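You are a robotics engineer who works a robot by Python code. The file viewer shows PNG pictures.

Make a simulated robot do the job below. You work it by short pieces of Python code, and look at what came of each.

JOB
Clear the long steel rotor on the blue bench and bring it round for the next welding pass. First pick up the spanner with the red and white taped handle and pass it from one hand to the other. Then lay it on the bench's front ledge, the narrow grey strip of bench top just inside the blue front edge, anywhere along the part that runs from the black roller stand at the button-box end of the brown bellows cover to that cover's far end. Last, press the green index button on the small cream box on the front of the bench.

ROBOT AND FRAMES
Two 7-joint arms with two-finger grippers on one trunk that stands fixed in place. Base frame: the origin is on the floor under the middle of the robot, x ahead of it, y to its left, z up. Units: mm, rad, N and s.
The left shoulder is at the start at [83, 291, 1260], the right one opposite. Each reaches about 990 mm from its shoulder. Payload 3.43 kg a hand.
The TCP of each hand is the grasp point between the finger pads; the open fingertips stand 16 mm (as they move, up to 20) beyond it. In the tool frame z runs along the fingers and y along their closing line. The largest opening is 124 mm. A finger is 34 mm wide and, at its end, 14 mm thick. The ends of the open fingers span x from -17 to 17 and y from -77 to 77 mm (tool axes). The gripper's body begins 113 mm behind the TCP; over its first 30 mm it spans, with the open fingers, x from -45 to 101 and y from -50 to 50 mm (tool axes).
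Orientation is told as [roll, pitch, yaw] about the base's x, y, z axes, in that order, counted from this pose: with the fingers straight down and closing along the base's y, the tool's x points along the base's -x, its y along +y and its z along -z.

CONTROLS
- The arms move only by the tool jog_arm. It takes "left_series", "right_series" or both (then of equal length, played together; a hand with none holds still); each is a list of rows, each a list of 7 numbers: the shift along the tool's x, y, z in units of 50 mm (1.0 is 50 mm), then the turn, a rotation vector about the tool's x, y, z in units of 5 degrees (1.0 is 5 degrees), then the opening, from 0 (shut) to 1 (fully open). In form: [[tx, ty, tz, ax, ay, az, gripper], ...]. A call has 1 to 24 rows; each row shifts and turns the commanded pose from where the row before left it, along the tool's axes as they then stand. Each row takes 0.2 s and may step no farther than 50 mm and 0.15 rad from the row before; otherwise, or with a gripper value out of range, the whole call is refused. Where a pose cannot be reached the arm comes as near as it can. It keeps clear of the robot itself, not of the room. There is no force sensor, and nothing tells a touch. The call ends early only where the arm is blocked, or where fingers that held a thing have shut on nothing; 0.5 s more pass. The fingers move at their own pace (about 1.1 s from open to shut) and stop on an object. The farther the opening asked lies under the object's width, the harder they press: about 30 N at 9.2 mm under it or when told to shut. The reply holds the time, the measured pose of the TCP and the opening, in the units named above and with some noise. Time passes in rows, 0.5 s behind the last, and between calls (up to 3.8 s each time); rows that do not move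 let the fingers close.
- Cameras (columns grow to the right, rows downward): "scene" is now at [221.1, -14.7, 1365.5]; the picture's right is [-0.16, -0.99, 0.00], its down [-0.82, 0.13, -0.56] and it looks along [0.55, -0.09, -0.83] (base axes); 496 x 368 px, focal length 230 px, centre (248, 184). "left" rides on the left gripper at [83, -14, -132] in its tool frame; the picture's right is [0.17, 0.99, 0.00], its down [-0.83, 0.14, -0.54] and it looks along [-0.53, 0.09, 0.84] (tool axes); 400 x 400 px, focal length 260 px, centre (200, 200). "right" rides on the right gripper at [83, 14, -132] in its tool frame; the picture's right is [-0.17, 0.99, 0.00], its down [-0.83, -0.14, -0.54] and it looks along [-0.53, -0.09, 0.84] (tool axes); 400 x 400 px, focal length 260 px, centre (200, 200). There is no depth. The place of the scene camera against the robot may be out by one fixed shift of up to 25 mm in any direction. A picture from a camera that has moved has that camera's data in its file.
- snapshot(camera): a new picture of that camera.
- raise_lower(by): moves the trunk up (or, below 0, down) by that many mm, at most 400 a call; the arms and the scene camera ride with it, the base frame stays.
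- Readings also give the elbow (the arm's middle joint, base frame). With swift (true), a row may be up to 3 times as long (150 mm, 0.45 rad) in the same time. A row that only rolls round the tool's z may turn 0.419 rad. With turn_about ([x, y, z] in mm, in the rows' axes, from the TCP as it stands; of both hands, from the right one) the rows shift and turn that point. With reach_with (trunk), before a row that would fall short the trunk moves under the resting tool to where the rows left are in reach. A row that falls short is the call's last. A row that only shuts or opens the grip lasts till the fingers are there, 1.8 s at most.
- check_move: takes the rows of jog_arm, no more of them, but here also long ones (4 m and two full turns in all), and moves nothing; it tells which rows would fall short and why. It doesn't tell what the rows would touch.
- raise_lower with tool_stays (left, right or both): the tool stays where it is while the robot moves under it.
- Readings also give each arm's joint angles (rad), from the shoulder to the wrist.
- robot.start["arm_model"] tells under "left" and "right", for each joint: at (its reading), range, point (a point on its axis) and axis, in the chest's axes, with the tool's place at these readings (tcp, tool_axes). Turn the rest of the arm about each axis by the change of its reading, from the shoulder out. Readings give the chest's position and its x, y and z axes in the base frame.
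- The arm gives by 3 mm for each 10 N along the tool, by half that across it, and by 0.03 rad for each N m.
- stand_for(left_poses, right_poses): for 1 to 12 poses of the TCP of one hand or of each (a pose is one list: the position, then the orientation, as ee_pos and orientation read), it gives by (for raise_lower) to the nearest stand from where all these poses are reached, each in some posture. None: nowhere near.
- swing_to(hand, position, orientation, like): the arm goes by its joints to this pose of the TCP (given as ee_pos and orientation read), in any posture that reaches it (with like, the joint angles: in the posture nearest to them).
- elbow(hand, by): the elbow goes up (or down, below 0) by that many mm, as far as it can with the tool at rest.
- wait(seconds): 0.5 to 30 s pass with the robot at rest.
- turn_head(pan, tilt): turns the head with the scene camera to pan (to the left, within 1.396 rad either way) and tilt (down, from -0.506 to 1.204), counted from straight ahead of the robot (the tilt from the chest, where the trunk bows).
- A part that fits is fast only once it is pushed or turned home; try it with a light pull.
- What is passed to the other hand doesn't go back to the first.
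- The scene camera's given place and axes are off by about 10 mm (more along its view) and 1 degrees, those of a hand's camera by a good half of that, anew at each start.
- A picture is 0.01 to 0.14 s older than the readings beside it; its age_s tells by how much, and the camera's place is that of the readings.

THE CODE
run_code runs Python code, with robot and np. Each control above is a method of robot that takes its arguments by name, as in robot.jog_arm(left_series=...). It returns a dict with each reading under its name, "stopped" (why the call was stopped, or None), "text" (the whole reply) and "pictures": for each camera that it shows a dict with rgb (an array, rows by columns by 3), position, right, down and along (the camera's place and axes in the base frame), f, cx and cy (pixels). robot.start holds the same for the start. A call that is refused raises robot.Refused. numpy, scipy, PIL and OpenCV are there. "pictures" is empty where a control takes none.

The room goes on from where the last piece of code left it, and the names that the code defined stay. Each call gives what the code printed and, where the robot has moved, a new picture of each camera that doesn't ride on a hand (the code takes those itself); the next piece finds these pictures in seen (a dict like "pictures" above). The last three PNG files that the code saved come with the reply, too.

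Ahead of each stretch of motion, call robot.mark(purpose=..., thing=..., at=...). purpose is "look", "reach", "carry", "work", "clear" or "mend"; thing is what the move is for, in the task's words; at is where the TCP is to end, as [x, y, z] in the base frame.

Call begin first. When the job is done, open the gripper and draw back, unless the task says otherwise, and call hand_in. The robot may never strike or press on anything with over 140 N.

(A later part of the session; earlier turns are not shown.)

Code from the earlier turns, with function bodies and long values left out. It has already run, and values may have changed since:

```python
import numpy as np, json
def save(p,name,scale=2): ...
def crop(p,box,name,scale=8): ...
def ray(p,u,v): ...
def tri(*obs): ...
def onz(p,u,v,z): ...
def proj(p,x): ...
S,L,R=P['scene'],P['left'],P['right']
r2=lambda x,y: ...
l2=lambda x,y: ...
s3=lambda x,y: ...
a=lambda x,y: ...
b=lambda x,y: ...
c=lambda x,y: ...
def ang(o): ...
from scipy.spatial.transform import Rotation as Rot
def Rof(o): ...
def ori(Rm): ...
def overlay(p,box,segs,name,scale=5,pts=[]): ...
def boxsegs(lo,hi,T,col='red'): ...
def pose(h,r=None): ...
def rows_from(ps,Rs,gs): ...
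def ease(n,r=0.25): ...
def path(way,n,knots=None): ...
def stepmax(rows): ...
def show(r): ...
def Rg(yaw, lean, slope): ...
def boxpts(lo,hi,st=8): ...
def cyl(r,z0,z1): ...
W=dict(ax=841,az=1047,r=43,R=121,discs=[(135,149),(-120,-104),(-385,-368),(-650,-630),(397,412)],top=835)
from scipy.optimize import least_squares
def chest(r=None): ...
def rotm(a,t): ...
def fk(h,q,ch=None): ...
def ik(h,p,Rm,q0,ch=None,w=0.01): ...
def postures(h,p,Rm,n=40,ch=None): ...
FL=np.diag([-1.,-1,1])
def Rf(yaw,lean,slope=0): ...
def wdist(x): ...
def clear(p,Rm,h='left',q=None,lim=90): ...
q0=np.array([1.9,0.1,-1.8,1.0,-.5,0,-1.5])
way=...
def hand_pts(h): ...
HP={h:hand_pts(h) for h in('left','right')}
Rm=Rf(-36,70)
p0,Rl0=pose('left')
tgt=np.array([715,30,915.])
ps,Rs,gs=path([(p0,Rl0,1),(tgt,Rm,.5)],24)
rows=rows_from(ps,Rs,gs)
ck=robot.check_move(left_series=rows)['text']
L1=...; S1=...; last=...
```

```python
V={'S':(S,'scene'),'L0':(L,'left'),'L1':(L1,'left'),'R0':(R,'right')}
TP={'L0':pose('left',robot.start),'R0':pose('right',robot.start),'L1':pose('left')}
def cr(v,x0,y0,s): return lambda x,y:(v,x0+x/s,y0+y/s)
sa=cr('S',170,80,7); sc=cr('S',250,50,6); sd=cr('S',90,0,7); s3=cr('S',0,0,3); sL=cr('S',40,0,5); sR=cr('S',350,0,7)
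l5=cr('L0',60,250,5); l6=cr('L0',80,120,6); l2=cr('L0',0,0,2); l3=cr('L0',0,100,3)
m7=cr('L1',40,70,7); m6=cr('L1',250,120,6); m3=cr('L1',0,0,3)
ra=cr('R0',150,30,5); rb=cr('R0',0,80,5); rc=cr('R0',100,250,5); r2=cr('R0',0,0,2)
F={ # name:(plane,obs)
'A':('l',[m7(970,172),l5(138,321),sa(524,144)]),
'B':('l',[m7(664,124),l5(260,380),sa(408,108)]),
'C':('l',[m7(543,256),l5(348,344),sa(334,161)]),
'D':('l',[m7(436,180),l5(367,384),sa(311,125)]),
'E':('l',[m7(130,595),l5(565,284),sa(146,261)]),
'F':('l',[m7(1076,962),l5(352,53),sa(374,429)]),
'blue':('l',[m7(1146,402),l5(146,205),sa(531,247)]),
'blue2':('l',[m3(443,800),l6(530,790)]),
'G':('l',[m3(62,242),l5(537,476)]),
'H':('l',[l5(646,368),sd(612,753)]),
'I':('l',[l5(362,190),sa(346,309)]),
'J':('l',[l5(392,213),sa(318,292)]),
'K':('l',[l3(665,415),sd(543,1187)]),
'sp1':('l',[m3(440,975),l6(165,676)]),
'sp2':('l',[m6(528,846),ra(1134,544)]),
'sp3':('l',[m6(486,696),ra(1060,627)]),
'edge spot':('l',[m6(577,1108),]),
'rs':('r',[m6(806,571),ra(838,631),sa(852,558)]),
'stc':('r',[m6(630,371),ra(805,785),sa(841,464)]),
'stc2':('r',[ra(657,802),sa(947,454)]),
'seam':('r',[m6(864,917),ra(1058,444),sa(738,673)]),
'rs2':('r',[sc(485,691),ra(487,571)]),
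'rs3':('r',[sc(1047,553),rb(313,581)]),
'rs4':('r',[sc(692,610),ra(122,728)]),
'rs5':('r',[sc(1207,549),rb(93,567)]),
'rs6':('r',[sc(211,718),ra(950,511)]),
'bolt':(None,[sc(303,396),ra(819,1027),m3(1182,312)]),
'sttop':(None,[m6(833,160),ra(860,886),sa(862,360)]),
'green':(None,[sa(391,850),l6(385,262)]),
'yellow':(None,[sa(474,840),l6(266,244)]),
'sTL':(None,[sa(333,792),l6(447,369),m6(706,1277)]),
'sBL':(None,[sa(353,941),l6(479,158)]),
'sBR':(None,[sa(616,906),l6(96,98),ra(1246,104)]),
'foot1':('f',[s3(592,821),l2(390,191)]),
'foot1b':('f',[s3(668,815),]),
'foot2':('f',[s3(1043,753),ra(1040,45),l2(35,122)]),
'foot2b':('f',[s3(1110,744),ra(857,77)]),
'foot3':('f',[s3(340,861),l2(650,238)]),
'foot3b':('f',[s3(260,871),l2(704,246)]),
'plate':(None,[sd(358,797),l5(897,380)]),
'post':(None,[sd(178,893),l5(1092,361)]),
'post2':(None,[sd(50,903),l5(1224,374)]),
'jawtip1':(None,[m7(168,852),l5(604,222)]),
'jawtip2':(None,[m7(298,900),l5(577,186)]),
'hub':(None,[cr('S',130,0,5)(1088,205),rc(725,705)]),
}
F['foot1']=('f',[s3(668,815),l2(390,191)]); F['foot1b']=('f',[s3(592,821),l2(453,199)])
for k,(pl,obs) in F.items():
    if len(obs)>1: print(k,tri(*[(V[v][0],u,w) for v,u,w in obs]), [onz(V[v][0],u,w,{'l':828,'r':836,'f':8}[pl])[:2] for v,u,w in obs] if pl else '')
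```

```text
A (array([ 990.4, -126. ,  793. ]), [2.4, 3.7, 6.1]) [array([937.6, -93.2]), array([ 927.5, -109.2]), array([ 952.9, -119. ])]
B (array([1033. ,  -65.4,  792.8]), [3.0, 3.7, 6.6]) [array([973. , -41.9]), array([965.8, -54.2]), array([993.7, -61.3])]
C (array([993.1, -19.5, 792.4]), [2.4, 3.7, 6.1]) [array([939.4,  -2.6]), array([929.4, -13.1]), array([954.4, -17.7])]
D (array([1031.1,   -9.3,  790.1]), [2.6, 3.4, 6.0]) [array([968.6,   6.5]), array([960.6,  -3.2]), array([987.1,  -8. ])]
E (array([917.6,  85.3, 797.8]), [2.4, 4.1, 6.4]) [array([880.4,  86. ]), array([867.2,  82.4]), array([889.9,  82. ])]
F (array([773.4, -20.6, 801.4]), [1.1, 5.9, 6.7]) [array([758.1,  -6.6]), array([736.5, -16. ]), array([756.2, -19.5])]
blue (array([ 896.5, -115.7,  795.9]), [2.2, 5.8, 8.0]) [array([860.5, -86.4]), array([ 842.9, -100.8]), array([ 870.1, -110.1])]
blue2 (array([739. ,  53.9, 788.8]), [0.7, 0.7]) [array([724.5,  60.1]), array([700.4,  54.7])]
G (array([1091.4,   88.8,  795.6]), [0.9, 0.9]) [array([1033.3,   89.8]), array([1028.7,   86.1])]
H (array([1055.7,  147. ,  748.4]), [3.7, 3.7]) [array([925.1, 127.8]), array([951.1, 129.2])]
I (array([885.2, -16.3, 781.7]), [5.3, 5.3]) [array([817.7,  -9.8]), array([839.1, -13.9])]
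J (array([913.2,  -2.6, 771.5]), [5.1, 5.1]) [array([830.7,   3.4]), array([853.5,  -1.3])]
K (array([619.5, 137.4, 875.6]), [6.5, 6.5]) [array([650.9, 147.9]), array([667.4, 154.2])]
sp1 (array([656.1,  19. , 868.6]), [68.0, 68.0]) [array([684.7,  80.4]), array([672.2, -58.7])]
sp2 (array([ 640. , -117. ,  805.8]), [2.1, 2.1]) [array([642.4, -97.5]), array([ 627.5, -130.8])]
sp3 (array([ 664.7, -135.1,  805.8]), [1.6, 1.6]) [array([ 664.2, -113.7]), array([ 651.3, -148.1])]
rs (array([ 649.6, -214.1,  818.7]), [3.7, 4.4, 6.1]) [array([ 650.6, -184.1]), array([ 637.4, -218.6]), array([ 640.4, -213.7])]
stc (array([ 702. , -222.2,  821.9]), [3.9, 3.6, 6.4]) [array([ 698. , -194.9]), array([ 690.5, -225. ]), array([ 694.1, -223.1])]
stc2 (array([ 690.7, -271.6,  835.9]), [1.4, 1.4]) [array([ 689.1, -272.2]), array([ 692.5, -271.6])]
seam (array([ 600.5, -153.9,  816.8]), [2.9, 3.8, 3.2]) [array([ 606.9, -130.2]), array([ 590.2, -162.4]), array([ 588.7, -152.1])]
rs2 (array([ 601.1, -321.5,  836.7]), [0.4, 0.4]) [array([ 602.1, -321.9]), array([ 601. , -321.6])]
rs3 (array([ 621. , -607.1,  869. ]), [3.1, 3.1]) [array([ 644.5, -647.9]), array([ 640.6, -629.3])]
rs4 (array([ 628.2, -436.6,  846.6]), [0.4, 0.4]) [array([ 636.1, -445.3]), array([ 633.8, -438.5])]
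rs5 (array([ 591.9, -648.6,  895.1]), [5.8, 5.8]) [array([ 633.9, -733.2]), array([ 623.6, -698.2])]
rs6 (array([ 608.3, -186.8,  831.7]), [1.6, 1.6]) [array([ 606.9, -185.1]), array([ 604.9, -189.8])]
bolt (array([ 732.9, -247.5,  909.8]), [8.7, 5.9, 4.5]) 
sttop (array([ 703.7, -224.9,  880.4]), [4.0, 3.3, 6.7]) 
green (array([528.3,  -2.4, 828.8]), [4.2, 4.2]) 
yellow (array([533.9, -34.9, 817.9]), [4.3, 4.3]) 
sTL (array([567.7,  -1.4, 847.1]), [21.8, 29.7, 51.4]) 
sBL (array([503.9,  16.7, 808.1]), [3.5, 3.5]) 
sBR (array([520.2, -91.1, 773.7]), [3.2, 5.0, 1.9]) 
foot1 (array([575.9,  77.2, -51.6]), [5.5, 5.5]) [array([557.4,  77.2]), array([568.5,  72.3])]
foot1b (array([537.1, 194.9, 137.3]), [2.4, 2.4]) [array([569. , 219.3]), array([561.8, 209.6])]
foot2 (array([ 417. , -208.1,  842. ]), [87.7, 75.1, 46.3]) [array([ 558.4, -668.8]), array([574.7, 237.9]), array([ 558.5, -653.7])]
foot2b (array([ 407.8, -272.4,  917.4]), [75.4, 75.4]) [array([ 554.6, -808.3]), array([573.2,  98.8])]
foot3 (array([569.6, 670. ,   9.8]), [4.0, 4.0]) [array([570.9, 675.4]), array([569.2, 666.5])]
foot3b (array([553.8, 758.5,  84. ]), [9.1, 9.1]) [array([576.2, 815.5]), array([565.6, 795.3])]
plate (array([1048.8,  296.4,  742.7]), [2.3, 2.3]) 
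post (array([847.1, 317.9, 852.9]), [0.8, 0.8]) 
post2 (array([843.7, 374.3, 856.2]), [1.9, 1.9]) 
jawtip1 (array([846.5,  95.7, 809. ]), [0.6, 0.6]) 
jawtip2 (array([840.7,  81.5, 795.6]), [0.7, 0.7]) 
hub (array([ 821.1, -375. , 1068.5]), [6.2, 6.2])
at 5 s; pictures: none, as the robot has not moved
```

```python
del F['sp1'],F['edge spot']
F['sTL']=(None,[sa(333,792),l6(447,369)]); F['sTR']=(None,[sa(598,756),m6(706,1277)])
F['foot1']=('f',[s3(668,815),l2(390,191),ra(857,77)]); F['foot1b']=('f',[s3(592,821),l2(453,199),ra(1040,45)])
F['foot2']=('f',[s3(1043,753),l2(35,122),r2(283,157)]); F['foot2b']=('f',[s3(1110,744),rb(553,18)])
# tool-fixed features: (pose, name, sign, obs)
TF=[(TP['L0'],'piv',-1,l3(135,778)),(TP['L0'],'piv',1,l3(1055,848)),
(TP['R0'],'piv',1,sR(553,376)),(TP['R0'],'piv',-1,sR(878,350)),(TP['L1'],'piv',-1,sd(533,912)),(TP['L1'],'piv',1,sd(709,986)),
(TP['L0'],'padc',-1,l3(277,248)),(TP['L0'],'padc',1,l3(918,343)),(TP['R0'],'padc',1,ra(908,785)),(TP['R0'],'padc',-1,rb(558,683)),(TP['R0'],'padc',1,sR(272,712)),
(TP['L0'],'tip',1,sL(407,995)),(TP['L0'],'tip',-1,sL(876,935)),(TP['R0'],'tip',1,sR(142,795)),(TP['R0'],'tip',-1,sR(615,755))]
def corr(p,c):
    B=np.array([p['right'],p['down'],p['along']]).T; B2=B@Rot.from_rotvec(np.radians(c[3:6])).as_matrix()
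    q=dict(p); q.update(position=p['position']+B@c[:3],right=B2[:,0],down=B2[:,1],along=B2[:,2],f=p['f']*(1+c[6]),k=c[7]); return q
def prj(p,x):
    q=np.array(x)-p['position'];z=q@p['along'];n=np.array([q@p['right'],q@p['down']])/z
    return np.array([p['cx'],p['cy']])+p['f']*n*(1+p.get('k',0)*(n@n))
def BA(sf=1e-4,sk=1e-4,verbose=True):
    names=list(F); cams=['scene','left','right']; vs=[v for v in V if v!='S']
    x0=np.r_[np.zeros(24),800,808,8, 17,38,-115, 17,62,-15,np.zeros(3*len(vs)),np.concatenate([tri(*[(V[v][0],u,w) for v,u,w in F[k][1]])[0] for k in names])]
    o=33+3*len(vs)
    def cam(x):
        C={}
        for v,(p,c) in V.items():
            cc=x[8*cams.index(c):8*cams.index(c)+8].copy()
            if v in vs: cc[3:6]+=x[33+3*vs.index(v):36+3*vs.index(v)]
            C[v]=corr(p,cc)
        return C
    def f(x,lab=None):
        C=cam(x); r=[]
        for i,k in enumerate(names):
            X=x[o+3*i:o+3*i+3]
            for v,u,w in F[k][1]:
                e=prj(C[v],X)-[u,w]; r+=list(e/0.5)
                if lab is not None and np.abs(e).max()>1: lab.append((k,v,e.round(1)))
            if F[k][0]: r.append((X[2]-x[24+'lrf'.index(F[k][0])])/0.5)
        for (p,Rm),n,s,(v,u,w) in TF:
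            X={'piv':x[27:30],'padc':x[30:33],'tip':np.array([0,69,14.])}[n]*[1,s,1]
            e=prj(C[v],p+Rm@X)-[u,w]; r+=list(e/(2 if n=='tip' else 1))
            if lab is not None and np.abs(e).max()>1: lab.append((n,s,v,e.round(1)))
        r+=list(x[0:8]/[15,15,15,1,1,1,sf,sk])+list(x[8:16]/[4,4,6,.6,.6,.6,sf,sk])+list(x[16:24]/[4,4,6,.6,.6,.6,sf,sk])+[(x[26]-8)/5,(x[30]-17)/1,(x[31]-60)/4]+list(x[33:o]/0.1)
        return np.array(r)
    s=least_squares(f,x0,loss='soft_l1',f_scale=2); x=s.x; lab=[]; f(x,lab)
    sd_=np.sqrt(np.diag(np.linalg.inv(s.jac.T@s.jac)))
    print('cost',round(s.cost,1),'planes',x[24:27].round(1),sd_[24:27].round(1),'tool',x[27:33].round(1))
    for i,c in enumerate(cams): print(c,x[8*i:8*i+8].round(3))
    if verbose: print(lab)
    return {c:x[8*i:8*i+8] for i,c in enumerate(cams)},{k:x[o+3*i:o+3*i+3].round(1) for i,k in enumerate(names)},cam(x)
np.set_printoptions(suppress=True,linewidth=160)
for sf,sk in((1e-4,1e-4),(.03,1e-4),(.03,.05)):
    CC,X,C=BA(sf,sk); print({k:X[k] for k in('green','yellow','sTL','sTR','sBL','sBR','jawtip1','jawtip2','hub','seam','stc','plate','post')})
```

```text
cost 62.9 planes [797.5 810.9   2.2] [1.8 1.8 5.5] tool [  15.5   38.4 -105.5   14.7   55.5  -24.7]
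scene [ 8.727 15.057  6.885  0.442 -0.461  0.004  0.     0.   ]
left [ 0.823  1.202 -4.176 -0.042  0.09   0.215 -0.    -0.   ]
right [-8.587  1.343 -3.708  0.28  -0.739 -0.149 -0.    -0.   ]
[('rs5', 'S', array([-0.8,  2.1])), ('bolt', 'R0', array([-0.1,  1.2])), ('sttop', 'S', array([1.1, 0.4])), ('foot1', 'S', array([ 0.1, -1.5])), ('foot2', 'L0', array([-1.1,  0.4])), ('foot3b', 'S', array([1. , 0.6])), ('piv', -1, 'S', array([-1.3,  0.6])), ('padc', -1, 'L0', array([-1.1,  0.8])), ('padc', 1, 'L0', array([-0.5, -1.1])), ('padc', 1, 'S', array([ 1.8, -0.8])), ('tip', 1, 'S', array([ 5.8, -4.4])), ('tip', -1, 'S', array([-0.1, -3.9])), ('tip', -1, 'S', array([-2.3, -1. ]))]
{'green': array([545.3,  -6.1, 786.9]), 'yellow': array([545.9, -40.1, 785.2]), 'sTL': array([574.6,  14.4, 791. ]), 'sTR': array([573.6, -95.7, 792.2]), 'sBL': array([522.1,  14.8, 756.5]), 'sBR': array([520.5, -94.8, 759.3]), 'jawtip1': array([837. ,  96.1, 819.4]), 'jawtip2': array([832.3,  82.3, 805.3]), 'hub': array([ 829.8, -386.1, 1058.5]), 'seam': array([ 596.8, -160.4,  810.1]), 'stc': array([ 700.7, -230.6,  811.7]), 'plate': array([920.1, 251.3, 828.7]), 'post': array([714.7, 249.1, 946.8])}
cost 61.1 planes [797.  810.1   5. ] [1.9 1.9 5. ] tool [  16.    38.1 -105.6   14.7   55.1  -24.7]
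scene [ 8.918 15.038  1.942  0.46  -0.502  0.022  0.011  0.   ]
left [ 0.983  1.223 -4.176 -0.072  0.033  0.216  0.004 -0.   ]
right [-8.881  1.238 -3.17   0.259 -0.593 -0.139  0.004  0.   ]
[('rs5', 'S', array([-0.7,  2. ])), ('bolt', 'R0', array([-0.1,  1.1])), ('sttop', 'S', array([1.1, 0.4])), ('foot1', 'S', array([ 0. , -1.3])), ('piv', -1, 'S', array([-1.3,  0.5])), ('padc', 1, 'L0', array([-0.7, -1.4])), ('padc', 1, 'S', array([ 1.9, -0.7])), ('tip', 1, 'S', array([ 6.2, -4.3])), ('tip', -1, 'S', array([ 0. , -3.8])), ('tip', -1, 'S', array([-2.2, -1. ]))]
{'green': array([546.1,  -6. , 786.2]), 'yellow': array([546.8, -39.9, 784.6]), 'sTL': array([575.5,  14.5, 790.3]), 'sTR': array([574.3, -95.5, 791.9]), 'sBL': array([523. ,  14.9, 756. ]), 'sBR': array([521.3, -94.5, 758.9]), 'jawtip1': array([837.3,  95.9, 818.6]), 'jawtip2': array([832.5,  82.1, 804.7]), 'hub': array([ 830.3, -385.7, 1057.5]), 'seam': array([ 597.5, -160.1,  809.4]), 'stc': array([ 701.3, -230.1,  810.9]), 'plate': array([920.7, 250.7, 827.4]), 'post': array([720.1, 251.4, 942.5])}
cost 58.4 planes [796.1 809.3   5.2] [2.  2.1 5. ] tool [  16.2   37.9 -105.3   14.9   54.7  -24.8]
scene [ 8.902 14.408 -2.879  0.398 -0.481  0.076  0.015  0.011]
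left [ 1.153  1.022 -3.792 -0.105 -0.013  0.244  0.008 -0.004]
right [-8.957  1.337 -2.792  0.332 -0.572 -0.081  0.008  0.001]
[('rs5', 'S', array([-0.3,  1.8])), ('bolt', 'R0', array([-0.1,  1.3])), ('sttop', 'S', array([1. , 0.5])), ('foot1', 'S', array([ 0.1, -1.5])), ('foot1', 'L0', array([ 0.4, -1.1])), ('piv', -1, 'S', array([-1.1,  0.6])), ('padc', 1, 'L0', array([-0.6, -1.4])), ('padc', 1, 'S', array([ 1.7, -0.6])), ('tip', 1, 'S', array([ 6.9, -4.1])), ('tip', -1, 'S', array([ 0.3, -3.6])), ('tip', -1, 'S', array([-1.9, -1.2]))]
{'green': array([546.9,  -6. , 785.1]), 'yellow': array([547.9, -40.1, 782.7]), 'sTL': array([575.7,  14.5, 790.1]), 'sTR': array([574.6, -95.8, 791.3]), 'sBL': array([524. ,  14.9, 754.4]), 'sBR': array([522.1, -94.6, 757.6]), 'jawtip1': array([838.5,  95.4, 817.1]), 'jawtip2': array([833.4,  81.5, 803.4]), 'hub': array([ 830.4, -386.1, 1055.9]), 'seam': array([ 597.9, -160.6,  808.7]), 'stc': array([ 701.7, -230.5,  810.1]), 'plate': array([921.2, 249.9, 826.4]), 'post': array([725.9, 253.6, 938.1])}
at 5 s; pictures: none, as the robot has not moved
```

```python
for k in('jawtip1','jawtip2','rs5'): F.pop(k,None)
CC,X,C=BA()
def O(o): return (C[o[0]],o[1],o[2])
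s5=cr('S',130,0,5)
tubeobs=[s5(150,195),s5(550,166),s5(980,132),s5(230,377),s5(570,349),s5(960,312),l5(170,657),l5(640,691),l5(930,715),rc(70,532),rc(620,492),rc(1300,438)]
discT=[s5(612,497),s5(1037,455),l5(722,423),rc(636,188),s3(175,353)]
rim=[(0,o) for o in [m3(592,0),m3(612,62),m3(640,115),m3(680,165),m3(720,197),m3(770,216),m3(1010,135),m3(1080,70),m3(1140,0),sd(1062,120),sd(1085,560),sd(1128,100),sd(1148,300),sd(1155,480)]]
rim+=[(1,o) for o in [sd(300,60),sd(303,160),sd(327,320),sd(372,500),sd(420,620),sd(412,110),sd(462,255),sd(538,640),l5(650,620),l5(675,480),l5(742,560),l5(750,700)]]
rim+=[(2,o) for o in [s5(968,330),s5(1020,10),s5(1184,120),s5(1170,280),s5(1120,385)]]
def f(x):
    r=[]
    for obs,rad in((tubeobs,x[2]),(discT,x[3])):
        for o in obs:
            p,d=ray(*O(o)); d2=d[[0,2]]/np.hypot(d[0],d[2]); v=x[:2]-p[[0,2]]; r.append(abs(v[0]*d2[1]-v[1]*d2[0])-rad)
    t=np.linspace(0,2*np.pi,2000)
    for i,o in rim:
        p,d=ray(*O(o)); c=np.c_[x[0]+x[3]*np.cos(t),np.full_like(t,x[4+i]),x[1]+x[3]*np.sin(t)]-p
        r.append(np.linalg.norm(np.cross(c,d),axis=1).min())
    return r
s=least_squares(f,[870,1035,44,124,-115,143,-385],loss='soft_l1'); print(s.x.round(1),np.round(s.fun,1)); ro=s.x
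segs=[]
for y in ro[4:]:
    for rad in ro[2:4]:
        cs=[np.array([ro[0]+rad*np.cos(t),y,ro[1]+rad*np.sin(t)]) for t in np.linspace(0,2*np.pi,61)]
        segs+=[(cs[i],cs[i+1],'cyan') for i in range(60)]
for o in [l5(1022,85),l5(1153,100),l5(968,212),l5(897,377),l5(858,465)]: print(onz(*O(o),797))
for z in (808,812,816):
  print(z)
  for n,obs in dict(redtop=[m7(590,450),l5(397,272),sa(297,240)],rw=[m7(645,408),l5(366,284),sa(320,226)],wb=[m7(728,322),l5(303,298),sa(375,196)],end=[m7(780,265),l5(258,306),sa(412,181)],rn=[m7(555,495),l5(428,260),sa(275,253)],throat=[m7(325,770),l5(547,210)],t1=[m7(168,852),l5(604,222)],t2=[m7(298,900),l5(577,186)]).items():
    print('  ',n,[onz(*O(o),z)[:2].tolist() for o in obs],tri(*map(O,obs)))
pl,Rl=pose('left')
overlay(C['S'],(90,0,390,200),segs,'a.png',5,pts=list(pl+np.r_[HP['left']['cam'][::5],HP['left']['motor'][::5]]@Rl.T)); overlay(C['L1'],(0,0,400,300),segs[:120],'b.png',3)
```

```text
cost 55.2 planes [797.2 810.5   4.2] [1.8 1.8 5. ] tool [  15.4   38.3 -105.1   14.5   55.3  -24.4]
scene [ 8.216 15.293  7.204  0.462 -0.411 -0.029  0.     0.   ]
left [ 0.826  1.262 -3.689 -0.031  0.076  0.201 -0.    -0.   ]
right [-8.548  1.389 -2.938  0.307 -0.735 -0.11  -0.    -0.   ]
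[('bolt', 'R0', array([-0.1,  1.3])), ('sttop', 'S', array([1.1, 0.4])), ('foot1', 'S', array([ 0. , -1.5])), ('foot2', 'L0', array([-1.1,  0.4])), ('piv', -1, 'S', array([-1.2,  0.5])), ('padc', 1, 'L0', array([-0.5, -1.2])), ('padc', 1, 'S', array([ 1.9, -0.7])), ('tip', 1, 'S', array([ 5.7, -4.5])), ('tip', -1, 'S', array([-0., -4.])), ('tip', -1, 'S', array([-2.3, -0.9]))]
[ 869.6 1033.1   43.7  126.5 -119.   136.8 -391.3] [ 0.3 -0.3  0.3  0.1  1.3  0.1 -1.7 -1.7 -2.6  1.5  0.4  0.3 -0.4 -0.1 -1.1  2.  -3.4  0.2  0.6  0.3  0.2  0.6  0.5  0.7  0.4  0.1  2.3  0.5  0.1  0.   0.1
  0.7  0.3  0.5  1.2  0.3  0.9  0.2  0.5  0.5  0.3  0.2  0.4  2.1  0.2  2.2  1.8  1.5]
[744.5 267.2 797. ]
[744.1 327.1 797. ]
[830.8 267.4 797. ]
[966.4 267.2 797. ]
[1052.7  266.4  797. ]
808
   redtop [[908.1, 2.6], [904.1, 4.8], [903.6, 5.2]] (array([902.5,   4.8, 810.2]), [2.1, 0.9, 1.2])
   rw [[915.5, -11.7], [915.7, -9.5], [912.9, -7.4]] (array([905.4,  -8. , 815.1]), [1.1, 0.4, 1.1])
   wb [[934.1, -38.2], [931.7, -39.3], [932.8, -38.0]] (array([934.6, -38.8, 806.7]), [0.7, 1.1, 0.8])
   end [[947.8, -56.8], [941.6, -60.9], [942.2, -58.7]] (array([953.4, -60.9, 801.2]), [2.1, 2.4, 2.1])
   rn [[898.9, 13.3], [892.6, 18.8], [895.1, 17.1]] (array([890.9,  17.1, 811.9]), [3.1, 2.9, 0.5])
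   throat [[852.9, 70.5], [847.3, 70.6]] (array([861.4,  70.2, 797.8]), [1.0, 1.0])
   t1 [[847.0, 95.8], [851.5, 97.4]] (array([837. ,  96.1, 819.2]), [0.2, 0.2])
   t2 [[830.1, 82.3], [828.6, 82.3]] (array([832.3,  82.3, 805.1]), [0.2, 0.2])
812
   redtop [[903.5, 4.2], [898.3, 5.3], [898.5, 5.0]] (array([902.5,   4.8, 810.2]), [2.1, 0.9, 1.2])
   rw [[910.8, -9.8], [909.8, -8.9], [907.7, -7.5]] (array([905.4,  -8. , 815.1]), [1.1, 0.4, 1.1])
   wb [[929.1, -35.8], [925.6, -38.4], [927.5, -37.9]] (array([934.6, -38.8, 806.7]), [0.7, 1.1, 0.8])
   end [[942.6, -54.1], [935.5, -59.7], [936.8, -58.4]] (array([953.4, -60.9, 801.2]), [2.1, 2.4, 2.1])
   rn [[894.5, 14.7], [886.9, 19.2], [890.1, 16.8]] (array([890.9,  17.1, 811.9]), [3.1, 2.9, 0.5])
   throat [[849.2, 71.0], [842.1, 70.5]] (array([861.4,  70.2, 797.8]), [1.0, 1.0])
   t1 [[843.4, 95.9], [846.3, 97.0]] (array([837. ,  96.1, 819.2]), [0.2, 0.2])
   t2 [[826.8, 82.6], [823.6, 82.0]] (array([832.3,  82.3, 805.1]), [0.2, 0.2])
816
   redtop [[898.9, 5.9], [892.5, 5.8], [893.4, 4.8]] (array([902.5,   4.8, 810.2]), [2.1, 0.9, 1.2])
   rw [[906.1, -7.9], [904.0, -8.2], [902.5, -7.6]] (array([905.4,  -8. , 815.1]), [1.1, 0.4, 1.1])
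   wb [[924.0, -33.5], [919.6, -37.4], [922.2, -37.7]] (array([934.6, -38.8, 806.7]), [0.7, 1.1, 0.8])
   end [[937.3, -51.4], [929.3, -58.5], [931.4, -58.1]] (array([953.4, -60.9, 801.2]), [2.1, 2.4, 2.1])
   rn [[890.1, 16.2], [881.3, 19.6], [885.0, 16.5]] (array([890.9,  17.1, 811.9]), [3.1, 2.9, 0.5])
   throat [[845.6, 71.5], [837.0, 70.3]] (array([861.4,  70.2, 797.8]), [1.0, 1.0])
   t1 [[839.9, 95.9], [841.1, 96.6]] (array([837. ,  96.1, 819.2]), [0.2, 0.2])
   t2 [[823.6, 82.9], [818.6, 81.7]] (array([832.3,  82.3, 805.1]), [0.2, 0.2])
at 5 s; pictures: a.png, b.png
```

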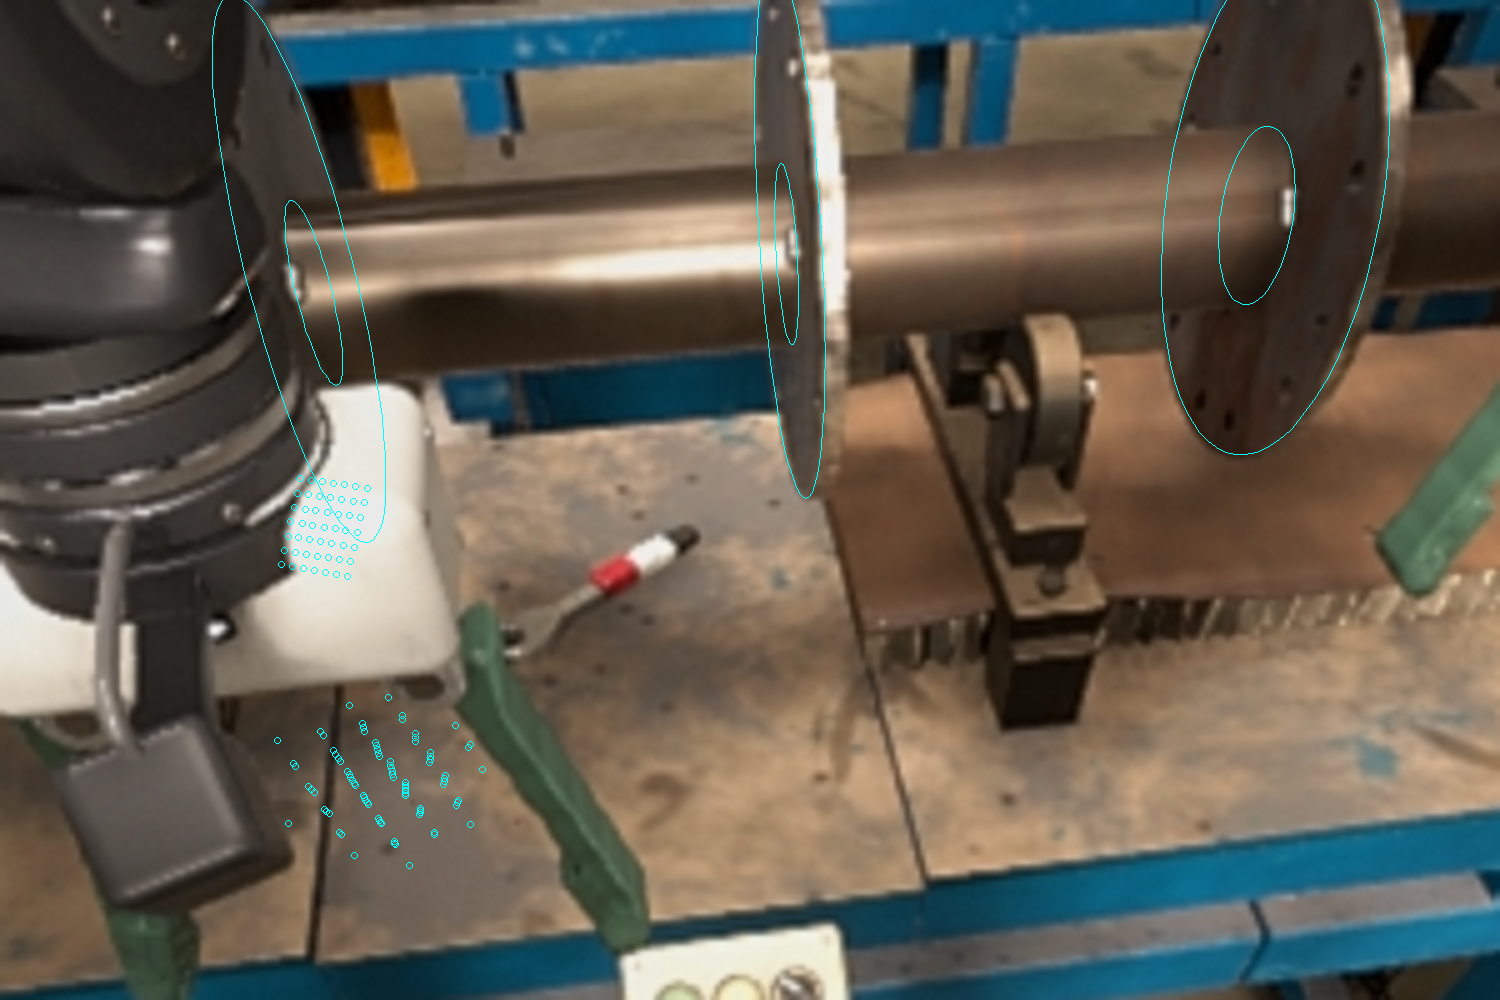

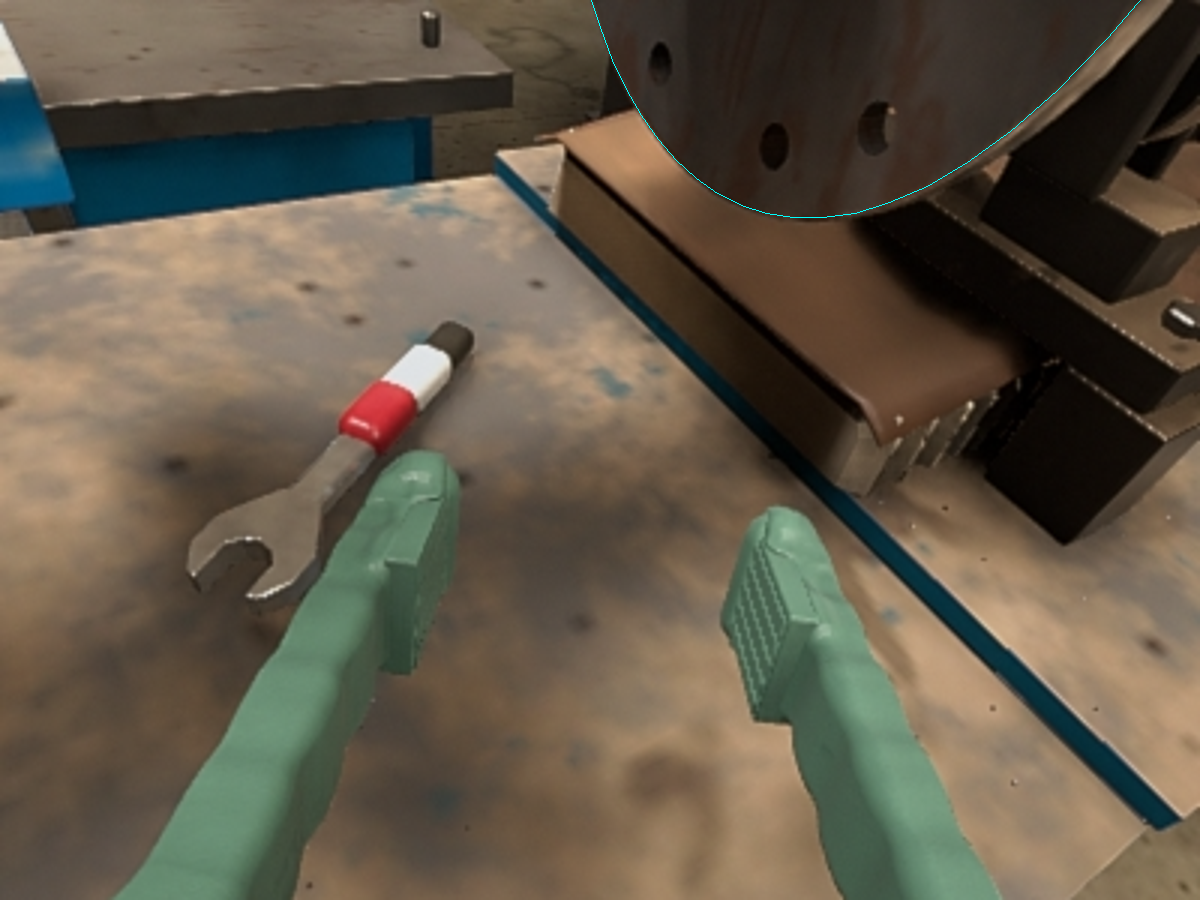

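```python
def onplane(o,p0,n):
    p,d=ray(*O(o)); return p+d*((np.array(p0)-p)@n)/(d@n)
for o in [m3(792,622),m3(765,545),m3(756,520),m3(744,540),m3(722,605),m3(724,625),m3(736,655),m3(755,718)]:
    print((Rl.T@(onplane(o,pl+Rl[:,1]*30.6,Rl[:,1])-pl)).round(1))
for o in [m7(695,828),m7(750,675),m7(762,590),m7(793,640),m7(783,820),m7(760,895),m3(410,672)]:
    print((Rl.T@(onplane(o,pl-Rl[:,1]*30.6,Rl[:,1])-pl)).round(1))
W.update(ax=872,az=1031,r=44,R=128,top=797,discs=[(136,152),(-135,-119),(-407,-391),(-675,-655),(405,425)])
W['boxes']={'standL':((740,262,797),(835,330,1020)),'standR':((698,-283,810),(1040,-228,915)),'standR2':((698,-800,810),(1040,-700,915)),'bellows':((755,-1200,810),(1040,-160,860)),'box':((510,-105,700),(600,25,800)),'ledge':((594,-1500,700),(1090,-160,810))}
q0=np.array(last['left_joint angles'])
pg=np.array([895,12.5,819.])
for yaw in(-32,-36,-40,-44):
  for lean in (66,70,74,78):
    Rm=Rf(yaw,lean); q,e=ik('left',pg,Rm,q0)
    print(yaw,lean,q.round(2),round(e,3),clear(pg,Rm,q=q))
crop(L1,(220,150,300,260),'a.png',10)
overlay(dict(C['S'],rgb=S1['rgb']),(120,80,240,180),[],'b.png',10,pts=list(pl+HP['left']['cam'][::4]@Rl.T))
```

```text
[ 16.8  30.6 -25.5]
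[17.3 30.6  0.9]
[17.4 30.6 11.6]
[10.3 30.6 15.8]
[-8.1 30.6 17.8]
[-9.6 30.6 11.6]
[-7.3 30.6 -2.9]
[ -5.8  30.6 -24.4]
[ 24.6 -30.6 -36.8]
[ 25.8 -30.6 -17.1]
[ 31.  -30.6 -13.8]
[ 17.7 -30.6   6.8]
[ -1.6 -30.6   9.4]
[ -1.8 -30.6  -3.2]
[  6.8 -30.6 -39.4]
-32 66 [ 1.57  0.06 -1.52  0.59  0.   -0.02 -1.88] 0.0 {'tube': (20, 'cam'), 'bench': (27, 'motor'), 'disc': (14, 'body'), 'standL': (77, 'fore')}
-32 70 [ 1.54  0.05 -1.51  0.55  0.09  0.03 -1.9 ] 0.0 {'tube': (30, 'cam'), 'bench': (18, 'motor'), 'disc': (25, 'body'), 'standL': (80, 'j56')}
-32 74 [ 1.5   0.02 -1.48  0.48  0.18  0.1  -1.94] 0.0 {'tube': (41, 'cam'), 'bench': (10, 'motor'), 'disc': (26, 'cam'), 'standL': (82, 'j56')}
-32 78 [ 1.46 -0.05 -1.35  0.35  0.22  0.23 -2.05] 0.001 {'tube': (52, 'cam'), 'bench': (1, 'motor'), 'disc': (22, 'cam'), 'standL': (82, 'j56')}
-36 66 [ 1.59  0.05 -1.54  0.52 -0.02  0.1  -1.89] 0.0 {'tube': (17, 'cam'), 'bench': (27, 'motor'), 'disc': (9, 'body'), 'standL': (63, 'house')}
-36 70 [ 1.55  0.03 -1.51  0.48  0.06  0.15 -1.92] 0.0 {'tube': (27, 'cam'), 'bench': (18, 'motor'), 'disc': (20, 'body'), 'standL': (63, 'house')}
-36 74 [ 1.51 -0.01 -1.45  0.39  0.13  0.23 -1.98] 0.001 {'tube': (37, 'cam'), 'bench': (10, 'motor'), 'disc': (19, 'cam'), 'standL': (63, 'house')}
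-36 78 [ 1.48 -0.1  -1.12  0.2   0.04  0.4  -2.3 ] 0.006 {'tube': (48, 'cam'), 'bench': (1, 'motor'), 'disc': (14, 'cam'), 'standL': (63, 'house')}
-40 66 [ 1.61  0.01 -1.57  0.41 -0.03  0.23 -1.88] 0.001 {'tube': (15, 'cam'), 'bench': (27, 'motor'), 'disc': (5, 'house'), 'standL': (46, 'house')}
-40 70 [ 1.57 -0.01 -1.51  0.34  0.03  0.3  -1.93] 0.001 {'tube': (24, 'cam'), 'bench': (18, 'motor'), 'disc': (15, 'brk'), 'standL': (44, 'house')}
-40 74 [ 1.53 -0.09 -1.31  0.18  0.01  0.42 -2.13] 0.013 {'tube': (34, 'cam'), 'bench': (10, 'motor'), 'disc': (13, 'brk'), 'standL': (44, 'house')}
-40 78 [ 1.5  -0.09 -1.17  0.18  0.    0.46 -2.27] 0.058 {'tube': (44, 'cam'), 'bench': (1, 'motor'), 'disc': (8, 'cam'), 'standL': (44, 'house')}
-44 66 [ 1.62 -0.08 -1.67  0.18 -0.    0.43 -1.81] 0.018 {'tube': (13, 'cam'), 'bench': (27, 'motor'), 'disc': (0, 'house'), 'standL': (29, 'house')}
-44 70 [ 1.58 -0.08 -1.52  0.18  0.    0.45 -1.96] 0.041 {'tube': (22, 'cam'), 'bench': (18, 'motor'), 'disc': (7, 'brk'), 'standL': (26, 'house')}
-44 74 [ 1.55 -0.08 -1.38  0.18  0.    0.48 -2.09] 0.074 {'tube': (31, 'cam'), 'bench': (10, 'motor'), 'disc': (4, 'brk'), 'standL': (24, 'house')}
-44 78 [ 1.52 -0.08 -1.25  0.18  0.    0.51 -2.21] 0.117 {'tube': (41, 'cam'), 'bench': (1, 'motor'), 'disc': (1, 'brk'), 'standL': (24, 'house')}
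at 5 s; pictures: a.png, b.png
```

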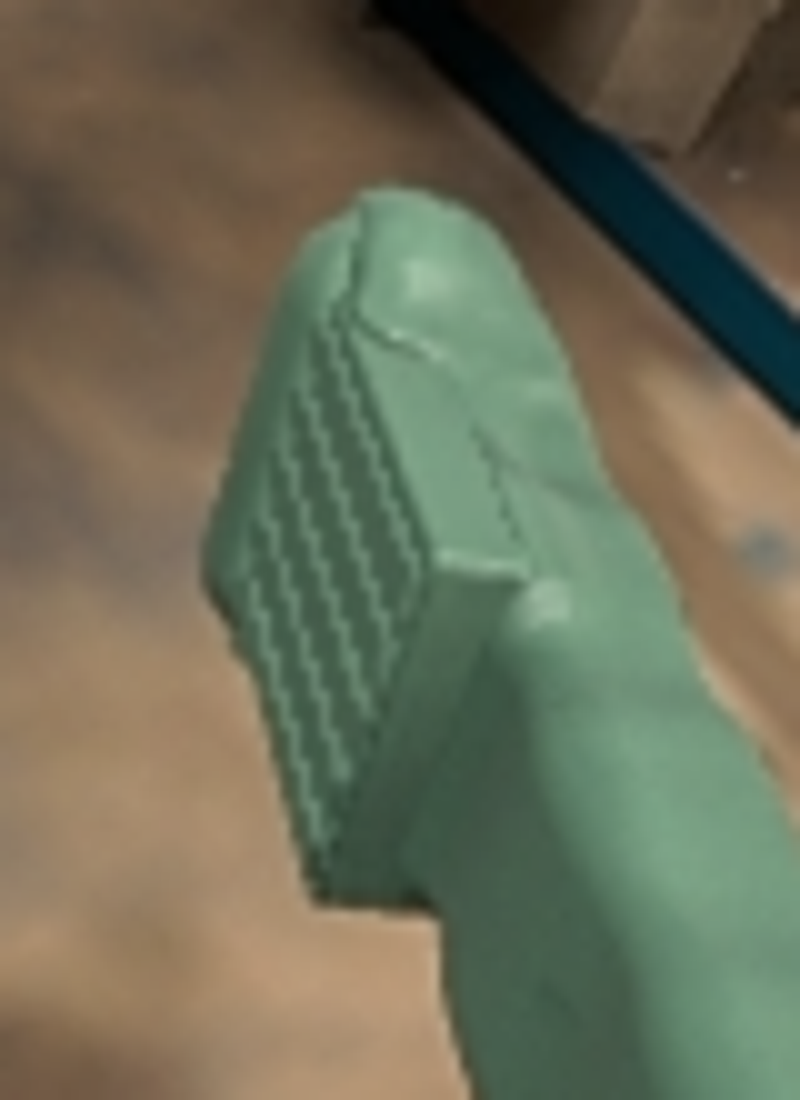

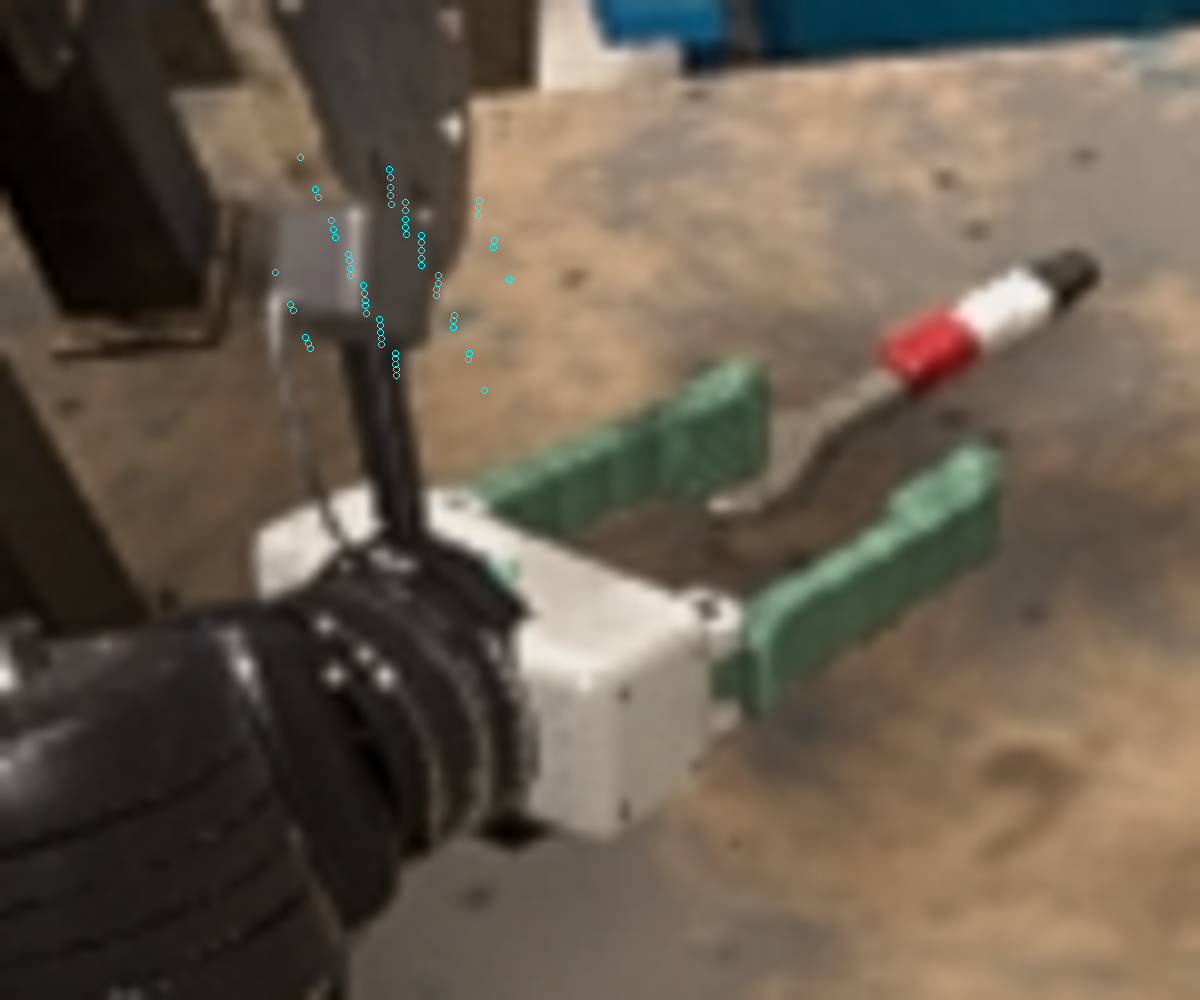

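```python
pg=np.array([896,7.5,819.]); Rgr=Rf(-35,70)
ph=np.array([890,9,845.]); Rh=Rf(-34,76)
way=[(pl,Rl,.5),(np.array([800,14,860.]),Rf(-34.5,75),.5),(ph,Rh,.5)]
ps,Rs,gs=path(way,14); rows=rows_from(ps,Rs,gs); print(stepmax(rows))
q=np.array(last['left_joint angles'])
for i in range(0,15):
    q,e=ik('left',ps[i],Rs[i],q); print(i,ps[i].round(),q.round(2),clear(ps[i],Rs[i],q=q,lim=60))
print(clear(pg,Rgr))
print(robot.check_move(left_series=rows+rows_from([ph,pg],[Rh,Rgr],[.5,.5]))['text'])
print(robot.check_move(left_series=rows+rows_from([ph,pg+[8,0,-4]],[Rh,Rgr],[.5,.5]))['text'])
```

```text
(np.float64(19.1), np.float64(0.017))
0 [714.  30. 914.] [ 1.53  0.58 -1.56  1.72  0.12 -0.54 -1.96] {}
1 [716.  29. 912.] [ 1.53  0.58 -1.56  1.71  0.12 -0.54 -1.97] {}
2 [722.  28. 907.] [ 1.52  0.56 -1.56  1.68  0.14 -0.52 -1.97] {}
3 [732.  25. 898.] [ 1.51  0.54 -1.57  1.62  0.16 -0.48 -1.98] {}
4 [747.  22. 886.] [ 1.5   0.5  -1.57  1.54  0.19 -0.44 -1.99] {}
5 [762.  19. 876.] [ 1.49  0.46 -1.57  1.45  0.21 -0.39 -1.99] {'disc': (53, 'cam')}
6 [778.  16. 868.] [ 1.49  0.42 -1.57  1.37  0.23 -0.34 -1.99] {'bench': (59, 'motor'), 'disc': (44, 'cam')}
7 [795.  14. 862.] [ 1.48  0.38 -1.57  1.28  0.25 -0.29 -1.99] {'bench': (51, 'motor'), 'disc': (36, 'cam')}
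8 [812.  13. 857.] [ 1.49  0.34 -1.56  1.19  0.24 -0.24 -1.97] {'bench': (45, 'motor'), 'disc': (31, 'cam')}
9 [829.  12. 853.] [ 1.49  0.3  -1.55  1.09  0.23 -0.18 -1.96] {'bench': (41, 'motor'), 'disc': (28, 'cam')}
10 [847.  10. 849.] [ 1.5   0.25 -1.55  0.98  0.22 -0.12 -1.94] {'tube': (59, 'cam'), 'bench': (37, 'motor'), 'disc': (24, 'cam')}
11 [865.  10. 846.] [ 1.51  0.19 -1.54  0.85  0.21 -0.06 -1.93] {'tube': (46, 'cam'), 'bench': (34, 'motor'), 'disc': (23, 'cam')}
12 [879.   9. 845.] [ 1.52  0.14 -1.53  0.74  0.21  0.   -1.92] {'tube': (36, 'cam'), 'bench': (32, 'motor'), 'disc': (22, 'body')}
13 [887.   9. 845.] [ 1.53  0.11 -1.53  0.67  0.2   0.04 -1.91] {'tube': (30, 'cam'), 'bench': (32, 'motor'), 'disc': (19, 'body')}
14 [890.   9. 845.] [ 1.53  0.1  -1.53  0.64  0.2   0.05 -1.91] {'tube': (28, 'cam'), 'bench': (32, 'motor'), 'disc': (18, 'body')}
{'tube': (27, 'cam'), 'bench': (18, 'motor'), 'disc': (21, 'body'), 'standL': (71, 'house')}
every row is in reach
every row is in reach
at 5 s; pictures: scene
```

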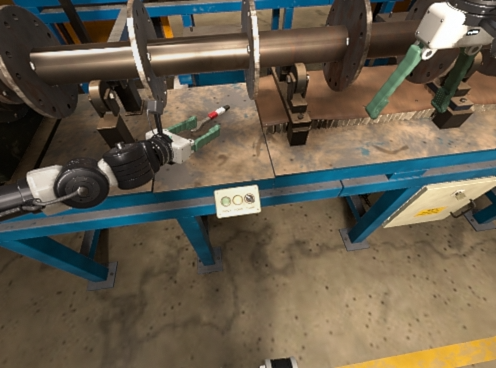

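```python
ph=np.array([887,9,845.])
way=[(pl,Rl,.5),(np.array([800,14,860.]),Rf(-34.5,75),.5),(ph,Rh,.5)]
ps,Rs,gs=path(way,14); rows=rows_from(ps,Rs,gs)
robot.mark(purpose='reach',thing='spanner with the red and white taped handle',at=ph.tolist())
last=robot.jog_arm(left_series=rows); show(last); print(ori(Rh))
def snap(c): return robot.snapshot(camera=c)['pictures'][c]
L2=snap('left'); save(L2,'a.png',3); S2=snap('scene'); crop(S2,(110,50,280,190),'b.png',7)
V['L2']=(L2,'left'); TP['L2']=pose('left')
```

```text
stopped None t 8.3
left [888.2, 8.4, 846.4] [-0.009, 1.321, 2.541] 61.3 [1.531, 0.112, -1.538, 0.675, 0.201, 0.026, -1.902] [410.2, 301.5, 1060.0]
right [537.7, -381.1, 1070.7] [0.0, 0.0, 0.0] 124.1 [-0.164, 2.461, 0.613, 1.901, -1.068, 0.515, 2.597] [301.6, -518.5, 1486.2]
chest [66.0, -0.7, 1270.2] [-417.0, 174.0]
[0.         1.32645023 2.54818071]
at 8 s; pictures: scene, a.png, b.png
```

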